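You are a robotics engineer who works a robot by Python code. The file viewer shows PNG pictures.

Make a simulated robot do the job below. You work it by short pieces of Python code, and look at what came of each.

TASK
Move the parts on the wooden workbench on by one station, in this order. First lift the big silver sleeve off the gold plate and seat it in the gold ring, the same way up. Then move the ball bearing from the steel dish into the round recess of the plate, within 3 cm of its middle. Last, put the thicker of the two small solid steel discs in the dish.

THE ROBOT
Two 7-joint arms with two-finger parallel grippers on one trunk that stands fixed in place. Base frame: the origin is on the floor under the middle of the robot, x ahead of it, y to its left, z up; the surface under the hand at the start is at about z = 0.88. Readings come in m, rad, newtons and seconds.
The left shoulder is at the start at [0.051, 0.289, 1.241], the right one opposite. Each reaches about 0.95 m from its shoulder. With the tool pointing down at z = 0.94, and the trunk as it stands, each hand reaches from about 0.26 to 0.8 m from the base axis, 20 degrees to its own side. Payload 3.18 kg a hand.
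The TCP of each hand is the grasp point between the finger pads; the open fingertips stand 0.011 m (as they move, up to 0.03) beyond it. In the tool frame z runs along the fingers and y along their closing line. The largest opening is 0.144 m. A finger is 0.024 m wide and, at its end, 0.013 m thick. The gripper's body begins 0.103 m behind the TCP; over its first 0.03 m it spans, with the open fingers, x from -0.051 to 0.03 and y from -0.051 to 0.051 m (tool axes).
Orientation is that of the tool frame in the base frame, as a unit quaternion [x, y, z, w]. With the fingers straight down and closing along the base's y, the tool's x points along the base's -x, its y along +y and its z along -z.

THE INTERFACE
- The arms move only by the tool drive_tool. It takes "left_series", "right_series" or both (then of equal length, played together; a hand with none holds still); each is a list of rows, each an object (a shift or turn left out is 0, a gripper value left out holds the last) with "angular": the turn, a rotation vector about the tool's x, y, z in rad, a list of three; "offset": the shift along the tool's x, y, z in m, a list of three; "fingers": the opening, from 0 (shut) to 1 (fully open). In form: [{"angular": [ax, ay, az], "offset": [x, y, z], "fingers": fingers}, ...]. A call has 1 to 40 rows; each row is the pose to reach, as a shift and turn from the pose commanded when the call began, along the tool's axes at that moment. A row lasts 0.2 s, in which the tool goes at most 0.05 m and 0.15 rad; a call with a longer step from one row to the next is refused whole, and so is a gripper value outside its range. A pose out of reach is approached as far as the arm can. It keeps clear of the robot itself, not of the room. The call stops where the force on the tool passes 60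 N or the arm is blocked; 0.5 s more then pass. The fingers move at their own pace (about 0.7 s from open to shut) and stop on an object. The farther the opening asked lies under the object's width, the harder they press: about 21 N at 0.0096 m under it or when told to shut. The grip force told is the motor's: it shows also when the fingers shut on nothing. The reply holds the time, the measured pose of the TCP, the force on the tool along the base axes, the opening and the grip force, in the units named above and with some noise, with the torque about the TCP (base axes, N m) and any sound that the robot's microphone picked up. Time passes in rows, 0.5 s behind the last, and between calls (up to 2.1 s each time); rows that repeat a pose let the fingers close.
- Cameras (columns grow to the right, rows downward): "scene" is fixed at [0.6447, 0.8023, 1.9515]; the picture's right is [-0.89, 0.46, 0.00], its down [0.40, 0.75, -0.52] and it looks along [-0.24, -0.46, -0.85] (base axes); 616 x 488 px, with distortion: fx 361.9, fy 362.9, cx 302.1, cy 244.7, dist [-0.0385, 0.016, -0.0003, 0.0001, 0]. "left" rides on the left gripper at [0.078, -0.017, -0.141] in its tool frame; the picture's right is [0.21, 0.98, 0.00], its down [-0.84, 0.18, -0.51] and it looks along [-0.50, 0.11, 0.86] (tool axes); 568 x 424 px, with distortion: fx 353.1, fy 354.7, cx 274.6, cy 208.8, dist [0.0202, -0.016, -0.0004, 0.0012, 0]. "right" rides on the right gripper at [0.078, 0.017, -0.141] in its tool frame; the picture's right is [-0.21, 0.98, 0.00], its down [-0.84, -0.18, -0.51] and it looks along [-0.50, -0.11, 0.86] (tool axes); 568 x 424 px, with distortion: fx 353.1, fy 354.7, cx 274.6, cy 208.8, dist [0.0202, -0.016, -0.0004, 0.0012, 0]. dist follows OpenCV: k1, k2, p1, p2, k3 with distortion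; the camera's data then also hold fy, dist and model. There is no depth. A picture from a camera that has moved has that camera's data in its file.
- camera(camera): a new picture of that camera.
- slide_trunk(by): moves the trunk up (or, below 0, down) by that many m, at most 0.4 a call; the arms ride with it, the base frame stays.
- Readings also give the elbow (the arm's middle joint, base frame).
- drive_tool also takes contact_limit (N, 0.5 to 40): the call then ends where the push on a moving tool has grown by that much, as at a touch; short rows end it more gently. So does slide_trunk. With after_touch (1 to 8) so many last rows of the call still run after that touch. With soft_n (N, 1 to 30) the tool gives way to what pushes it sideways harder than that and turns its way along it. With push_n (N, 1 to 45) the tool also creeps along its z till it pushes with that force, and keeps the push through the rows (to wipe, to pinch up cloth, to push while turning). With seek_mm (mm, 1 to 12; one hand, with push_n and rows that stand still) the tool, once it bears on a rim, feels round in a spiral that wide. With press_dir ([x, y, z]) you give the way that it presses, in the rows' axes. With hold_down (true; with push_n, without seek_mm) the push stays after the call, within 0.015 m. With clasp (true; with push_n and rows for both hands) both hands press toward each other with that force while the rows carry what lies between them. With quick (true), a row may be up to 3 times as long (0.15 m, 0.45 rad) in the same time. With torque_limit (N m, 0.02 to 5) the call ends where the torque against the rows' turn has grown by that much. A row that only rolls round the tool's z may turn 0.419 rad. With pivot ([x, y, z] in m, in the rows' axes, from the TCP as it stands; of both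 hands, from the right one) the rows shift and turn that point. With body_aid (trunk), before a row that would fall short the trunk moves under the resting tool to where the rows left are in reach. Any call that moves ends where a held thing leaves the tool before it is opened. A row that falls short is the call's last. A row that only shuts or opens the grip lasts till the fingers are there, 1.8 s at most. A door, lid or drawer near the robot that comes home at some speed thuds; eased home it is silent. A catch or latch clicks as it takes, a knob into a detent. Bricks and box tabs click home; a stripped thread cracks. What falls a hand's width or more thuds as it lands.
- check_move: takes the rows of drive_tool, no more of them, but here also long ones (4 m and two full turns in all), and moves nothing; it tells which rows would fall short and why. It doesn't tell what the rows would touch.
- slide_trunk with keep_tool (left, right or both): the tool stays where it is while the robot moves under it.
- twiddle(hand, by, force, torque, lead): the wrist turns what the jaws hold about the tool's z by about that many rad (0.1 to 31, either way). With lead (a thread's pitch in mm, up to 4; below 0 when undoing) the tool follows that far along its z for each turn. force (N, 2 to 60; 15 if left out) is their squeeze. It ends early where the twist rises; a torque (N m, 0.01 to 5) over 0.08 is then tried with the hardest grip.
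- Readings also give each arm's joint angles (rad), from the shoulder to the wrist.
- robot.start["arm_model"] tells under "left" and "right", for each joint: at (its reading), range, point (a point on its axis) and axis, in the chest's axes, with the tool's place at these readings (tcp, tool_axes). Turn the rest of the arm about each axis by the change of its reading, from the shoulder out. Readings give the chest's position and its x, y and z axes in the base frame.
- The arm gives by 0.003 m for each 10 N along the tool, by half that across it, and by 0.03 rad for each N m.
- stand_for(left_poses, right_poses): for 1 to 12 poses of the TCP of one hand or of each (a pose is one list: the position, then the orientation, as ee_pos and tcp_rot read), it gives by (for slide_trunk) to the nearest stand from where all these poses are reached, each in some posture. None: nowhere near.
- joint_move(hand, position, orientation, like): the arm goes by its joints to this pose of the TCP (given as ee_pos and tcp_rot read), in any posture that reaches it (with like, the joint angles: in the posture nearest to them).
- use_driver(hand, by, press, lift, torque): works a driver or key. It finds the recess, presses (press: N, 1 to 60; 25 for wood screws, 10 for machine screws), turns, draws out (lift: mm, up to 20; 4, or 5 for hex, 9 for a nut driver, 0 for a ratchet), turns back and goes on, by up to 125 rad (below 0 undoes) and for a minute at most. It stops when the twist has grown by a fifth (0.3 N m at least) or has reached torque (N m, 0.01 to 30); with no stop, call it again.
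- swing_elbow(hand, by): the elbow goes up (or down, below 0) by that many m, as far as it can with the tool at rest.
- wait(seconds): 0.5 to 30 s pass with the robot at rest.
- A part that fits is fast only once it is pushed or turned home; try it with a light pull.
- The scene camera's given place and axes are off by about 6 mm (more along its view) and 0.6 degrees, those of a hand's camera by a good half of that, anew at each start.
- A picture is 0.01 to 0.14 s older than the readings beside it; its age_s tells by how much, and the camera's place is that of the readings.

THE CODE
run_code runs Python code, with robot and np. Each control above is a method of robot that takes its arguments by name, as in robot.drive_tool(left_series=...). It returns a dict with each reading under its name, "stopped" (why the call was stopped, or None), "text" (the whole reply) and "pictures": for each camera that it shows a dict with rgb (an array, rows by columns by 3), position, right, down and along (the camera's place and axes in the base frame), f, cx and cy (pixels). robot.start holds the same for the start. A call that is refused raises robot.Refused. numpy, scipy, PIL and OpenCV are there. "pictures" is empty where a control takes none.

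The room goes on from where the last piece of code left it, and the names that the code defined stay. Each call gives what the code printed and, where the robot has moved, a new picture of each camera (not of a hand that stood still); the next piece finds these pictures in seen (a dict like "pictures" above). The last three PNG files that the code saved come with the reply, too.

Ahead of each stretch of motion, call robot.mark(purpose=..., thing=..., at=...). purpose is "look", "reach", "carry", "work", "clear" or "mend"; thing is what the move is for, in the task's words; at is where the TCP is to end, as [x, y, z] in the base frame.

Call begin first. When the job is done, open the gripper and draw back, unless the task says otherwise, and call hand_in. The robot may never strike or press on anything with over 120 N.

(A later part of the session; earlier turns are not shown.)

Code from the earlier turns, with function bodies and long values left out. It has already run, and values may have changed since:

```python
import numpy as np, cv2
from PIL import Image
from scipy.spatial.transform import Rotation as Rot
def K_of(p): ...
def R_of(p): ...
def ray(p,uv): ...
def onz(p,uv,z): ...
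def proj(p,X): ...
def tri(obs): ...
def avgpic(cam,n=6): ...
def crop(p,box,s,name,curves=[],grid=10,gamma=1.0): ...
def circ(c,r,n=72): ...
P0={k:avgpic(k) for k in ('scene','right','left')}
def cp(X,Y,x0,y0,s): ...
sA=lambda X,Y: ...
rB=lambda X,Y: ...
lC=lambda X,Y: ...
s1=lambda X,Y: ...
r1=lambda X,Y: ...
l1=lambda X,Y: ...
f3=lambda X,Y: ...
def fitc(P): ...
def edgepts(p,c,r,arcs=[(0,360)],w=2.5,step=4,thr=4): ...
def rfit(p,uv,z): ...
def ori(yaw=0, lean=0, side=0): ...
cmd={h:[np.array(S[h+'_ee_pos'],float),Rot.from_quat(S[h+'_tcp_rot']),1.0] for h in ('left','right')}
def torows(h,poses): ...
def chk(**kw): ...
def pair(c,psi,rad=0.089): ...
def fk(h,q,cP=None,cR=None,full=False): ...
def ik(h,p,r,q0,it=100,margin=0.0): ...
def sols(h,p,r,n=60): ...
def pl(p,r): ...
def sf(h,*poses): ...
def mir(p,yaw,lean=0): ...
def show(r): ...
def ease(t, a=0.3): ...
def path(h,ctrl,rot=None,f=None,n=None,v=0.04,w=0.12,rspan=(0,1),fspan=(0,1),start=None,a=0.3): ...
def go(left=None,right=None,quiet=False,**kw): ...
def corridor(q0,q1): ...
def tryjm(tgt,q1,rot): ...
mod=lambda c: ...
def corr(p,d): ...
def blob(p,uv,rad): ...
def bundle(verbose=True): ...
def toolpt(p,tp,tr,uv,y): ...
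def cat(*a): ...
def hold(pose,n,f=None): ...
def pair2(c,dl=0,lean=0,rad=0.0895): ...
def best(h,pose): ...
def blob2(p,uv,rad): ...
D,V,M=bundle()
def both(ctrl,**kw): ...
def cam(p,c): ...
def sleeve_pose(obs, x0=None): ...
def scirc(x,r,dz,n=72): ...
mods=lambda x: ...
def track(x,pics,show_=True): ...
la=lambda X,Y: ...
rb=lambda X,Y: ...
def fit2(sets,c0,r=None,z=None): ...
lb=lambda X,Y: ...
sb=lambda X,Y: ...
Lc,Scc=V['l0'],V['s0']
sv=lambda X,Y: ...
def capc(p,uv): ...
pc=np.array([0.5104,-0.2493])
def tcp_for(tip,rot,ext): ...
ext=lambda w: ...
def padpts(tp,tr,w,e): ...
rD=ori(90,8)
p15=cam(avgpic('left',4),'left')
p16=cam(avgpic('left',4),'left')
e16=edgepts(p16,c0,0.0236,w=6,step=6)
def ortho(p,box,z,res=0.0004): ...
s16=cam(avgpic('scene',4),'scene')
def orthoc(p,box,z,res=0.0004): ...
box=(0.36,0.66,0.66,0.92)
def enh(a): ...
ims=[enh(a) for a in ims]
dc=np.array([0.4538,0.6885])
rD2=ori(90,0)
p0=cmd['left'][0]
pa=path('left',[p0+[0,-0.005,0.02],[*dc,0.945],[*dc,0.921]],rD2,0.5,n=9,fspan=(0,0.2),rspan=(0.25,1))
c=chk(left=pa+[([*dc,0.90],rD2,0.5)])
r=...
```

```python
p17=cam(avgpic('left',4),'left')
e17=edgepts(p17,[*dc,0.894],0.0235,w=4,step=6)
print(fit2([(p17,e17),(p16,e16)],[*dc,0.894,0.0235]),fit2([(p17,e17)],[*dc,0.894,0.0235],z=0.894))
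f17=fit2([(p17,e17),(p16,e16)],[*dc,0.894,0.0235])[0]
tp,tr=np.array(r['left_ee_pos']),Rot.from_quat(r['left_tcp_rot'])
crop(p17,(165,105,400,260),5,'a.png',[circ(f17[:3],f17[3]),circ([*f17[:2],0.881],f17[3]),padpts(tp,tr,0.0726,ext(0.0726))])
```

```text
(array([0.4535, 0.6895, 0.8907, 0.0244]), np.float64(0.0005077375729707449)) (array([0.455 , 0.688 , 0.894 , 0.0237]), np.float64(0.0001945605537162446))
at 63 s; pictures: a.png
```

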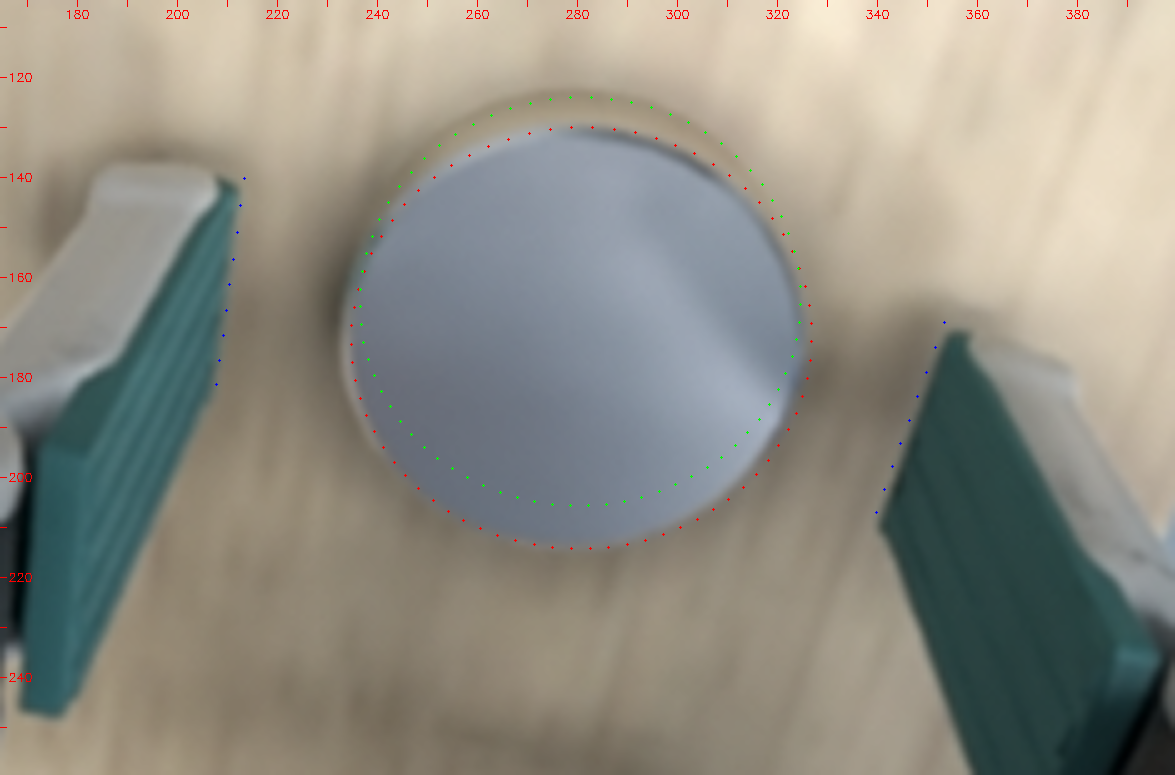

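```python
p0=cmd['left'][0]
zs=[0.003,0.007,0.010,0.012,0.0135,0.015,0.0165,0.018,0.0195,0.021]
rows=[(p0+[0.0003,0.0003,-z],rD2,0.41) for z in zs]
robot.mark(purpose='reach',thing='thicker steel disc',at=[0.4545,0.689,0.908])
r=go(left=rows,contact_limit=3.5)
```

```text
STOPPED: stopped in row 7 (left hand): the force on the tool changed by as much as was asked; the commanded pose now lies on the row's line, as far along as the tool got
time: 65.2
left_ee_pos: [0.454, 0.6893, 0.9102]
left_tcp_rot: [-0.706, 0.709, 0.001, 0.001]
left_wrist_force: [-0.4, 0.4, 0.8]
left_torque: [-0.03, 0.01, -0.02]
left_grip_width: 0.0589
left_grasp_force: 0.1
left_joint angles: [1.59, 1.438, -1.82, 1.408, -2.009, 1.6, -2.084]
left_elbow: [0.1286, 0.6462, 1.2341]
right_ee_pos: [0.4195, -0.4701, 1.1298]
right_tcp_rot: [0.088, 0.995, -0.004, 0.046]
right_wrist_force: [0.0, -0.1, 0.9]
right_torque: [-0.01, 0.0, 0.01]
right_grip_width: 0.0489
right_grasp_force: 0.3
right_joint angles: [2.752, 1.34, -2.471, 2.065, -1.984, 2.004, -3.004]
right_elbow: [0.1104, -0.6405, 1.328]
left joints allow a turn about the tool's z of: [0.873, -5.061]
trunk travel left (down, up): [-0.321, 0.048]
chest position: [0.0304, 0.0004, 1.2424]
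chest axes: [[1.0, 0.0, -0.0023], [0.0, 1.0, 0.0], [0.0023, 0.0, 1.0]]
stopped in row 7 (left hand): the force on the tool changed by as much as was asked; the commanded pose now lies on the row's line, as far along as the tool got
at 65 s; pictures: scene, left
```

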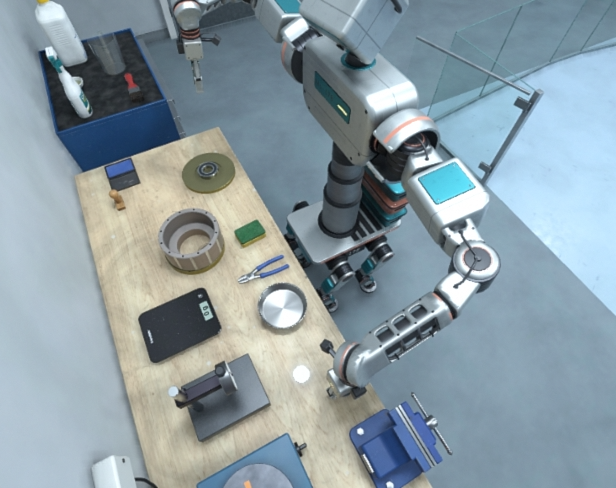

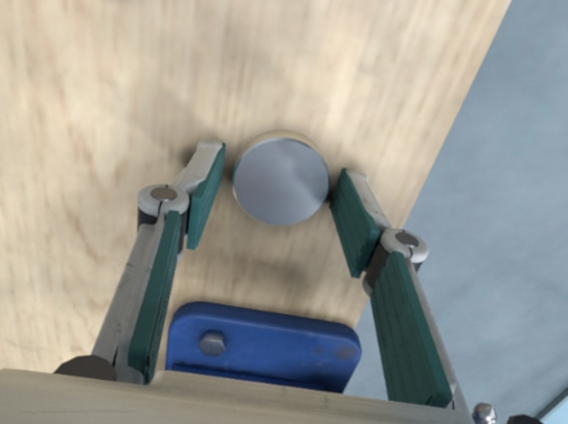

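```python
cmd['left']=[np.array([rows[-1][0][0],rows[-1][0][1],r['left_ee_pos'][2]]),rD2,0.41]
g3=cmd['left'][0]+[0,0,0.0014]
r=go(left=[(g3,rD2,w/0.144) for w in (0.0545,0.051,0.0475,0.043,0.043)])
```

```text
time: 66.5
left_ee_pos: [0.4543, 0.6898, 0.912]
left_tcp_rot: [-0.706, 0.708, 0.001, 0.002]
left_wrist_force: [0.9, 0.8, 0.2]
left_mean force: [-0.34, 0.14, -0.08]
left_torque: [0.0, 0.02, 0.02]
left_grip_width: 0.0481
left_grasp_force: 9.2
left_joint angles: [1.592, 1.44, -1.819, 1.41, -2.012, 1.606, -2.086]
left_elbow: [0.1268, 0.6462, 1.2344]
right_ee_pos: [0.4196, -0.4701, 1.13]
right_tcp_rot: [0.088, 0.995, -0.004, 0.046]
right_wrist_force: [0.5, -0.3, -0.2]
right_mean force: [-0.06, -0.02, -0.09]
right_torque: [0.0, -0.02, 0.0]
right_grip_width: 0.0489
right_grasp_force: 0.1
right_joint angles: [2.754, 1.339, -2.471, 2.065, -1.984, 2.004, -3.004]
right_elbow: [0.1136, -0.642, 1.3273]
left joints allow a turn about the tool's z of: [0.873, -5.061]
trunk travel left (down, up): [-0.321, 0.048]
chest position: [0.0305, 0.0004, 1.2425]
chest axes: [[1.0, 0.0, -0.0024], [0.0, 1.0, 0.0], [0.0024, 0.0, 1.0]]
at 67 s; pictures: scene, left
```

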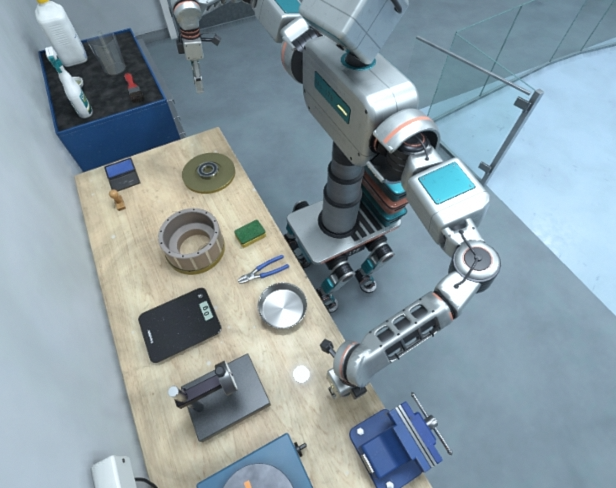

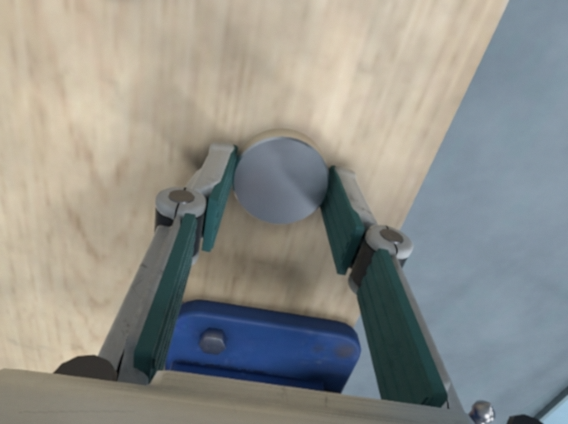

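```python
dishc=np.array([0.4998,0.3998]); gDm=np.array(r['left_ee_pos'])
robot.mark(purpose='carry',thing='thicker steel disc',at=[0.4998,0.4003,0.928])
r=go(left=path('left',[cmd['left'][0]+[0,-0.003,0.025]],n=4))
```

```text
time: 67.7
left_ee_pos: [0.4536, 0.6869, 0.9356]
left_tcp_rot: [-0.706, 0.708, 0.001, 0.001]
left_wrist_force: [1.0, -0.1, -1.7]
left_torque: [0.0, 0.05, 0.0]
left_grip_width: 0.0481
left_grasp_force: 9.3
left_joint angles: [1.63, 1.457, -1.792, 1.436, -2.058, 1.688, -2.108]
left_elbow: [0.1229, 0.6486, 1.239]
right_ee_pos: [0.4197, -0.47, 1.1299]
right_tcp_rot: [0.088, 0.995, -0.004, 0.046]
right_wrist_force: [-0.7, -0.4, 0.0]
right_torque: [0.0, 0.03, 0.01]
right_grip_width: 0.0489
right_grasp_force: 0.0
right_joint angles: [2.754, 1.339, -2.471, 2.065, -1.984, 2.004, -3.004]
right_elbow: [0.1136, -0.642, 1.3273]
left joints allow a turn about the tool's z of: [0.873, -5.061]
trunk travel left (down, up): [-0.321, 0.048]
chest position: [0.0307, 0.0005, 1.2424]
chest axes: [[1.0, 0.0, -0.0025], [0.0, 1.0, -0.0001], [0.0025, 0.0001, 1.0]]
at 68 s; pictures: scene, left
```

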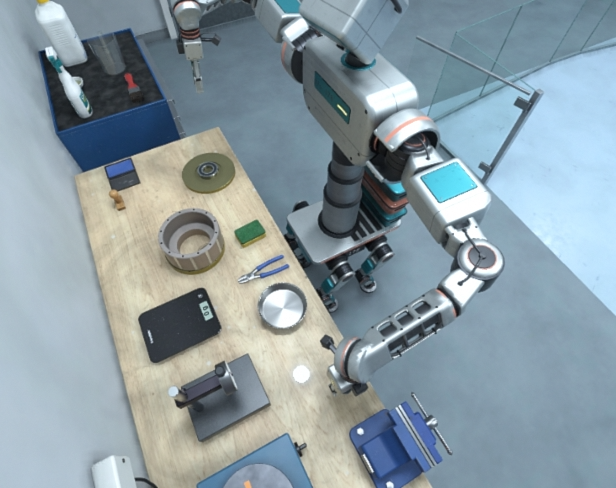

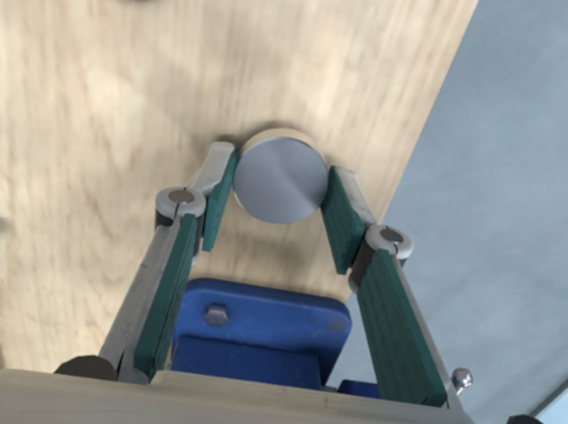

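```python
p0=cmd['left'][0]; tx,ty=0.4998,0.4003
pa=path('left',[p0+[0.003,-0.025,0.055],[tx,ty,1.02],[tx,ty,0.942]],v=0.03,a=0.35)
print([(q[0][1].round(3),q[0][2].round(3)) for q in pa])
c=chk(left=pa+[([tx,ty,0.915],rD2,pa[-1][2])])
if 'every row' in c['text']:
    r=go(left=pa,quiet=True); print(r['stopped'],r['left_ee_pos'],r['left_grip_width'],r['left_grasp_force'],r['left_wrist_force'])
    if r['stopped'] is None and r['left_grasp_force']>5:
        rows=[(np.array([tx,ty,z]),rD2,pa[-1][2]) for z in (0.939,0.935,0.932,0.930,0.928,0.926,0.924,0.922,0.920,0.918)]
        r=go(left=rows,contact_limit=3.5)
```

```text
[(np.float64(0.684), np.float64(0.94)), (np.float64(0.678), np.float64(0.95)), (np.float64(0.665), np.float64(0.963)), (np.float64(0.645), np.float64(0.976)), (np.float64(0.62), np.float64(0.987)), (np.float64(0.592), np.float64(0.995)), (np.float64(0.564), np.float64(1.001)), (np.float64(0.535), np.float64(1.005)), (np.float64(0.507), np.float64(1.008)), (np.float64(0.478), np.float64(1.007)), (np.float64(0.45), np.float64(1.003)), (np.float64(0.425), np.float64(0.992)), (np.float64(0.408), np.float64(0.975)), (np.float64(0.402), np.float64(0.958)), (np.float64(0.4), np.float64(0.946)), (np.float64(0.4), np.float64(0.942))]
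every row is in reach
None [0.4989, 0.3999, 0.9401] 0.0481 9.4 [-0.3, -0.2, -2.6]
STOPPED: stopped in row 9 (left hand): the force on the tool changed by as much as was asked; the commanded pose now lies on the row's line, as far along as the tool got
time: 73.6
left_ee_pos: [0.4994, 0.4026, 0.9253]
left_tcp_rot: [-0.706, 0.708, 0.0, -0.002]
left_wrist_force: [-0.5, 0.1, -1.3]
left_torque: [0.02, -0.02, 0.01]
left_grip_width: 0.0481
left_grasp_force: 8.9
left_joint angles: [1.517, 1.126, -1.684, 1.864, -2.159, 1.705, -1.349]
left_elbow: [0.2316, 0.6051, 1.2295]
right_ee_pos: [0.4195, -0.47, 1.1299]
right_tcp_rot: [0.088, 0.995, -0.004, 0.046]
right_wrist_force: [0.3, 0.5, -0.4]
right_torque: [-0.02, 0.02, -0.01]
right_grip_width: 0.0489
right_grasp_force: 0.0
right_joint angles: [2.752, 1.34, -2.471, 2.065, -1.984, 2.004, -3.002]
right_elbow: [0.1104, -0.6435, 1.3271]
left joints allow a turn about the tool's z of: [1.745, -4.712]
trunk travel left (down, up): [-0.322, 0.047]
chest position: [0.0312, -0.0002, 1.2427]
chest axes: [[1.0, 0.0, -0.0022], [0.0, 1.0, 0.0], [0.0022, 0.0, 1.0]]
stopped in row 9 (left hand): the force on the tool changed by as much as was asked; the commanded pose now lies on the row's line, as far along as the tool got
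at 74 s; pictures: scene, left
```

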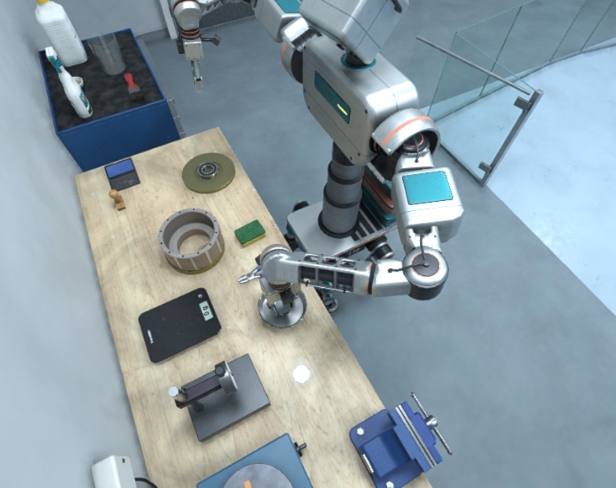

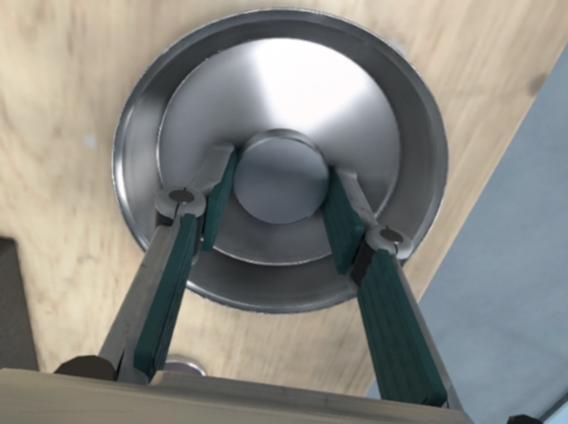

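```python
cmd['left']=[np.array([tx,ty,r['left_ee_pos'][2]]),rD2,cmd['left'][2]]
end=[0.42,0.42,1.13]
robot.mark(purpose='clear',thing='thicker steel disc',at=end)
p0=cmd['left'][0]; st=(p0+[0,0,0.0005],rD2,0.44)
pa=[(p0,rD2,0.44)]+path('left',[p0+[0,0,0.05],p0+[0,0,0.13],end],rD2,0.8,start=st,fspan=(0.35,1),v=0.035)
c=chk(left=pa)
if 'every row' in c['text']: r=go(left=pa)
```

```text
every row is in reach
time: 76.3
left_ee_pos: [0.421, 0.4195, 1.1287]
left_tcp_rot: [-0.706, 0.708, -0.001, 0.001]
left_wrist_force: [-1.1, -0.3, -0.4]
left_torque: [0.02, 0.0, 0.0]
left_grip_width: 0.1155
left_grasp_force: 0.1
left_joint angles: [1.967, 1.293, -1.616, 2.061, -2.145, 2.283, -1.607]
left_elbow: [0.171, 0.6282, 1.2935]
right_ee_pos: [0.4195, -0.47, 1.13]
right_tcp_rot: [0.088, 0.995, -0.004, 0.046]
right_wrist_force: [-0.1, -0.2, -0.5]
right_torque: [-0.01, 0.01, 0.0]
right_grip_width: 0.0489
right_grasp_force: 0.0
right_joint angles: [2.752, 1.34, -2.471, 2.065, -1.984, 2.002, -3.002]
right_elbow: [0.1104, -0.6435, 1.3271]
left joints allow a turn about the tool's z of: [1.396, -4.887]
trunk travel left (down, up): [-0.322, 0.047]
chest position: [0.0311, -0.0002, 1.2427]
chest axes: [[1.0, 0.0, -0.0021], [0.0, 1.0, -0.0001], [0.0021, 0.0001, 1.0]]
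at 76 s; pictures: scene, left
```

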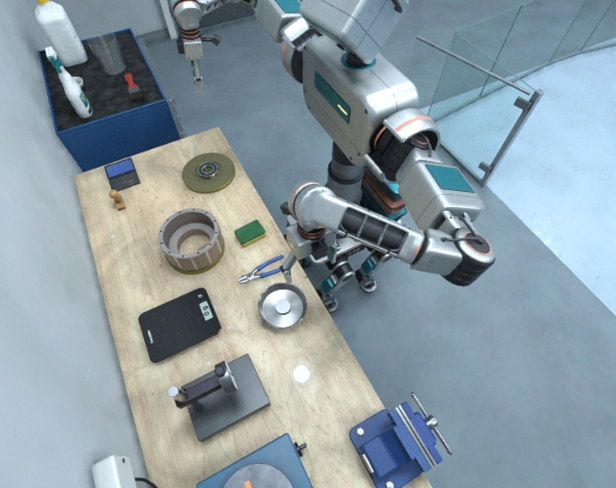

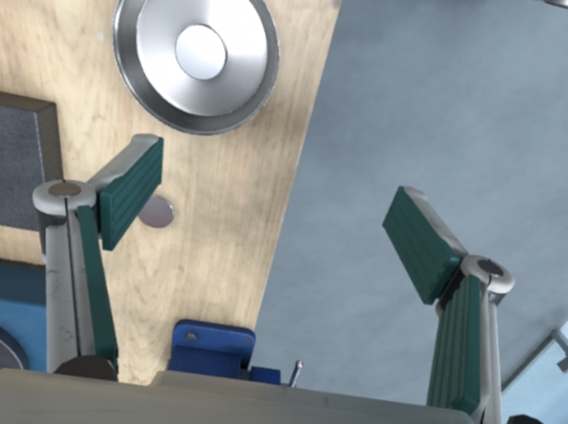

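```python
F={k:cam(avgpic(k,4),k) for k in ('scene','left','right')}
a=P0['scene']['rgb'][100:488,60:470]; b_=F['scene']['rgb'][100:488,60:470]
Image.fromarray(cv2.resize(np.hstack([a,b_]),None,fx=2,fy=2,interpolation=cv2.INTER_CUBIC)).save('a.png')
crop(F['right'],(385,0,568,175),5,'b.png',[circ([*pc,0.894],0.053)])
eb=edgepts(F['right'],[*pc,0.910],0.0344,w=3,step=6); print('bearing',fit2([(F['right'],eb)],[*pc,0.91,0.0344],z=0.910),'recess',pc)
crop(F['left'],(0,0,568,424),2,'c.png',grid=0)
```

```text
bearing (array([ 0.51  , -0.2488,  0.91  ,  0.0347]), np.float64(5.0032628233245134e-05)) recess [ 0.5104 -0.2493]
at 76 s; pictures: a.png, b.png, c.png
```

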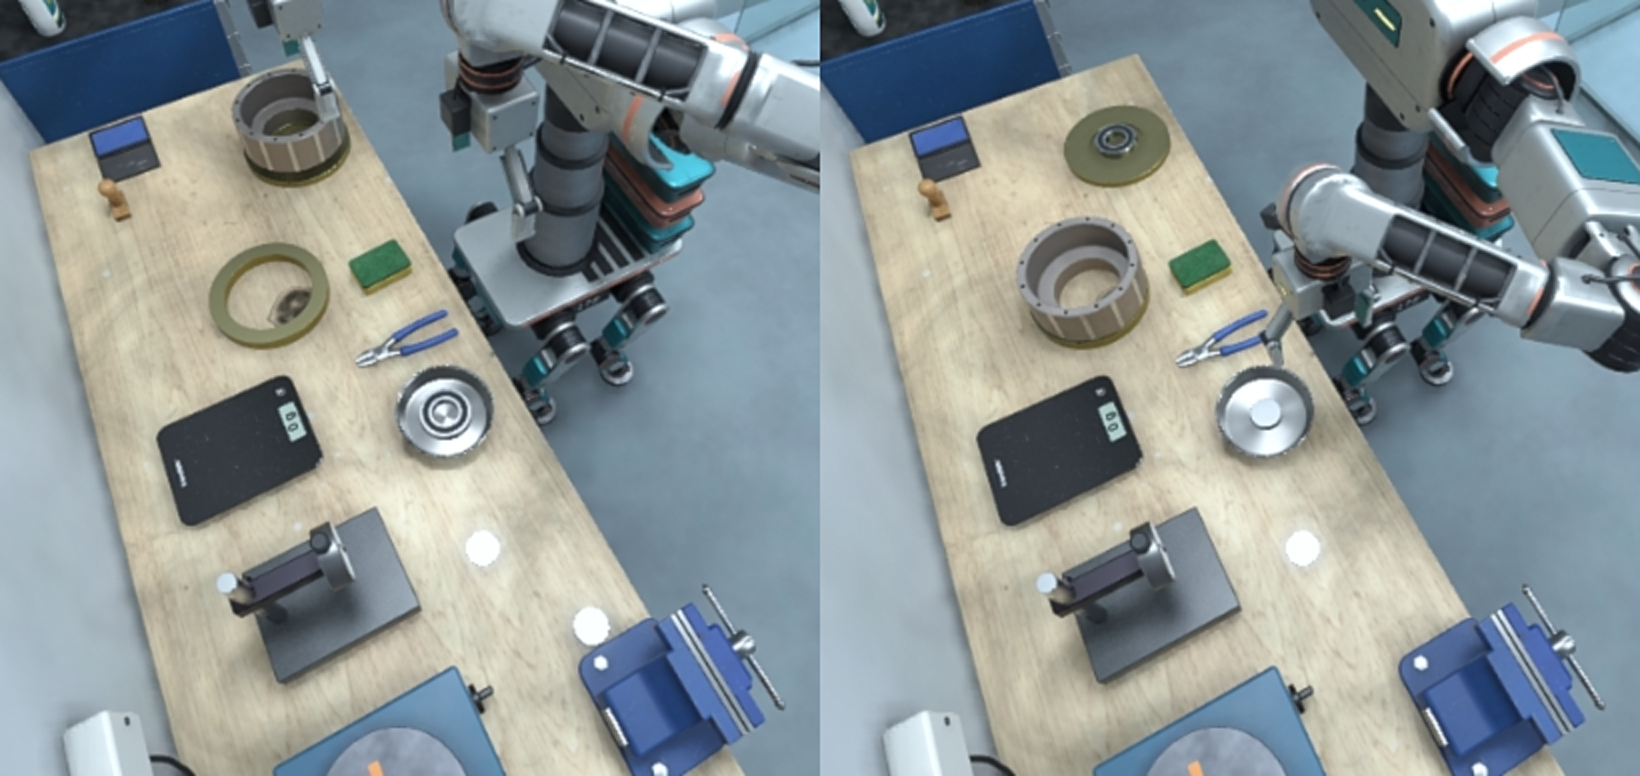

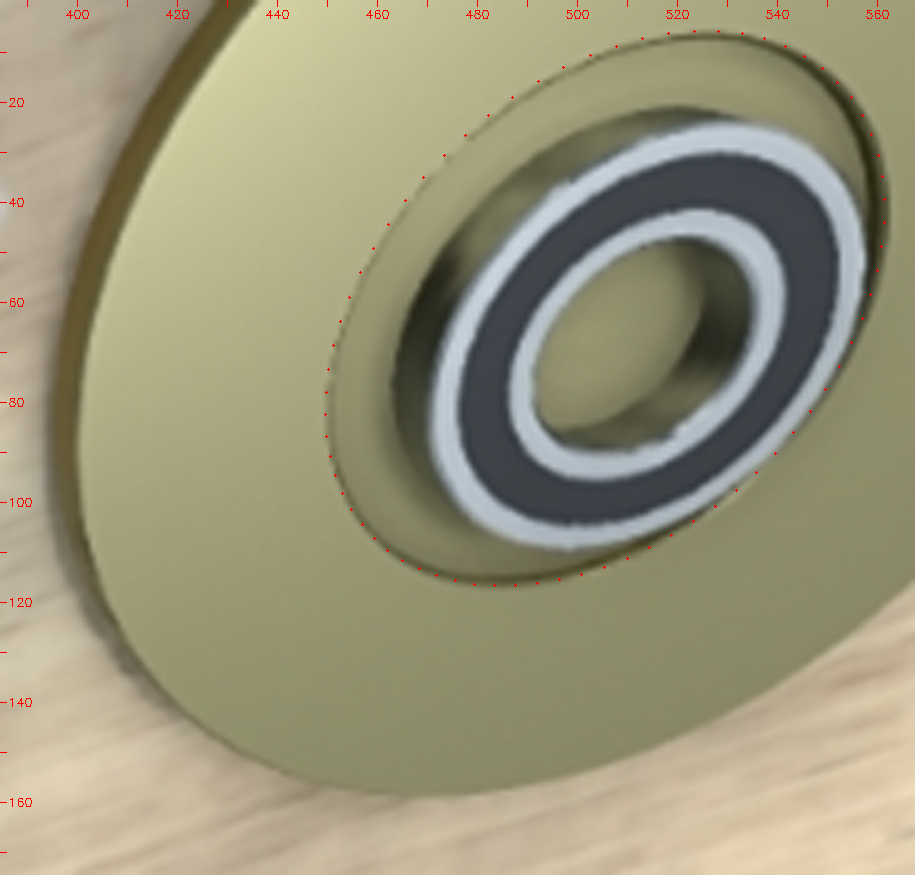

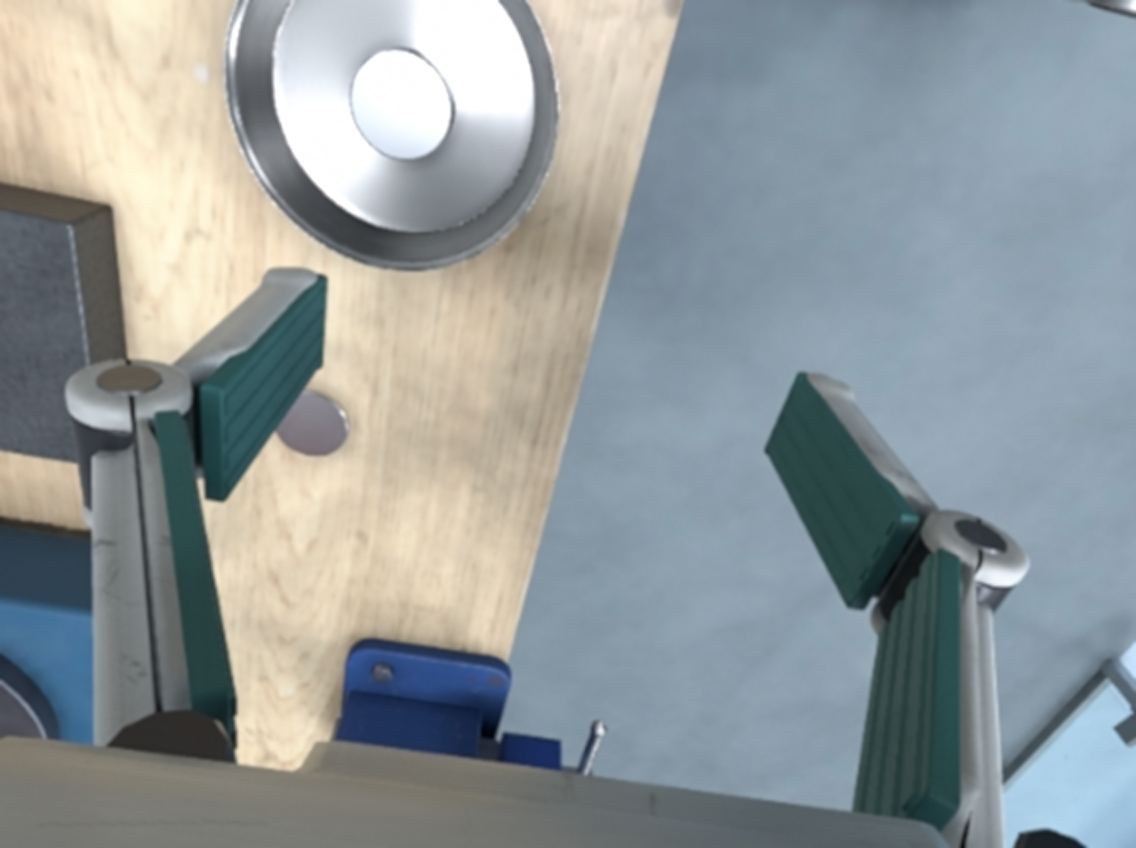

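Request:
hand_in()

```text
Handed in.
```

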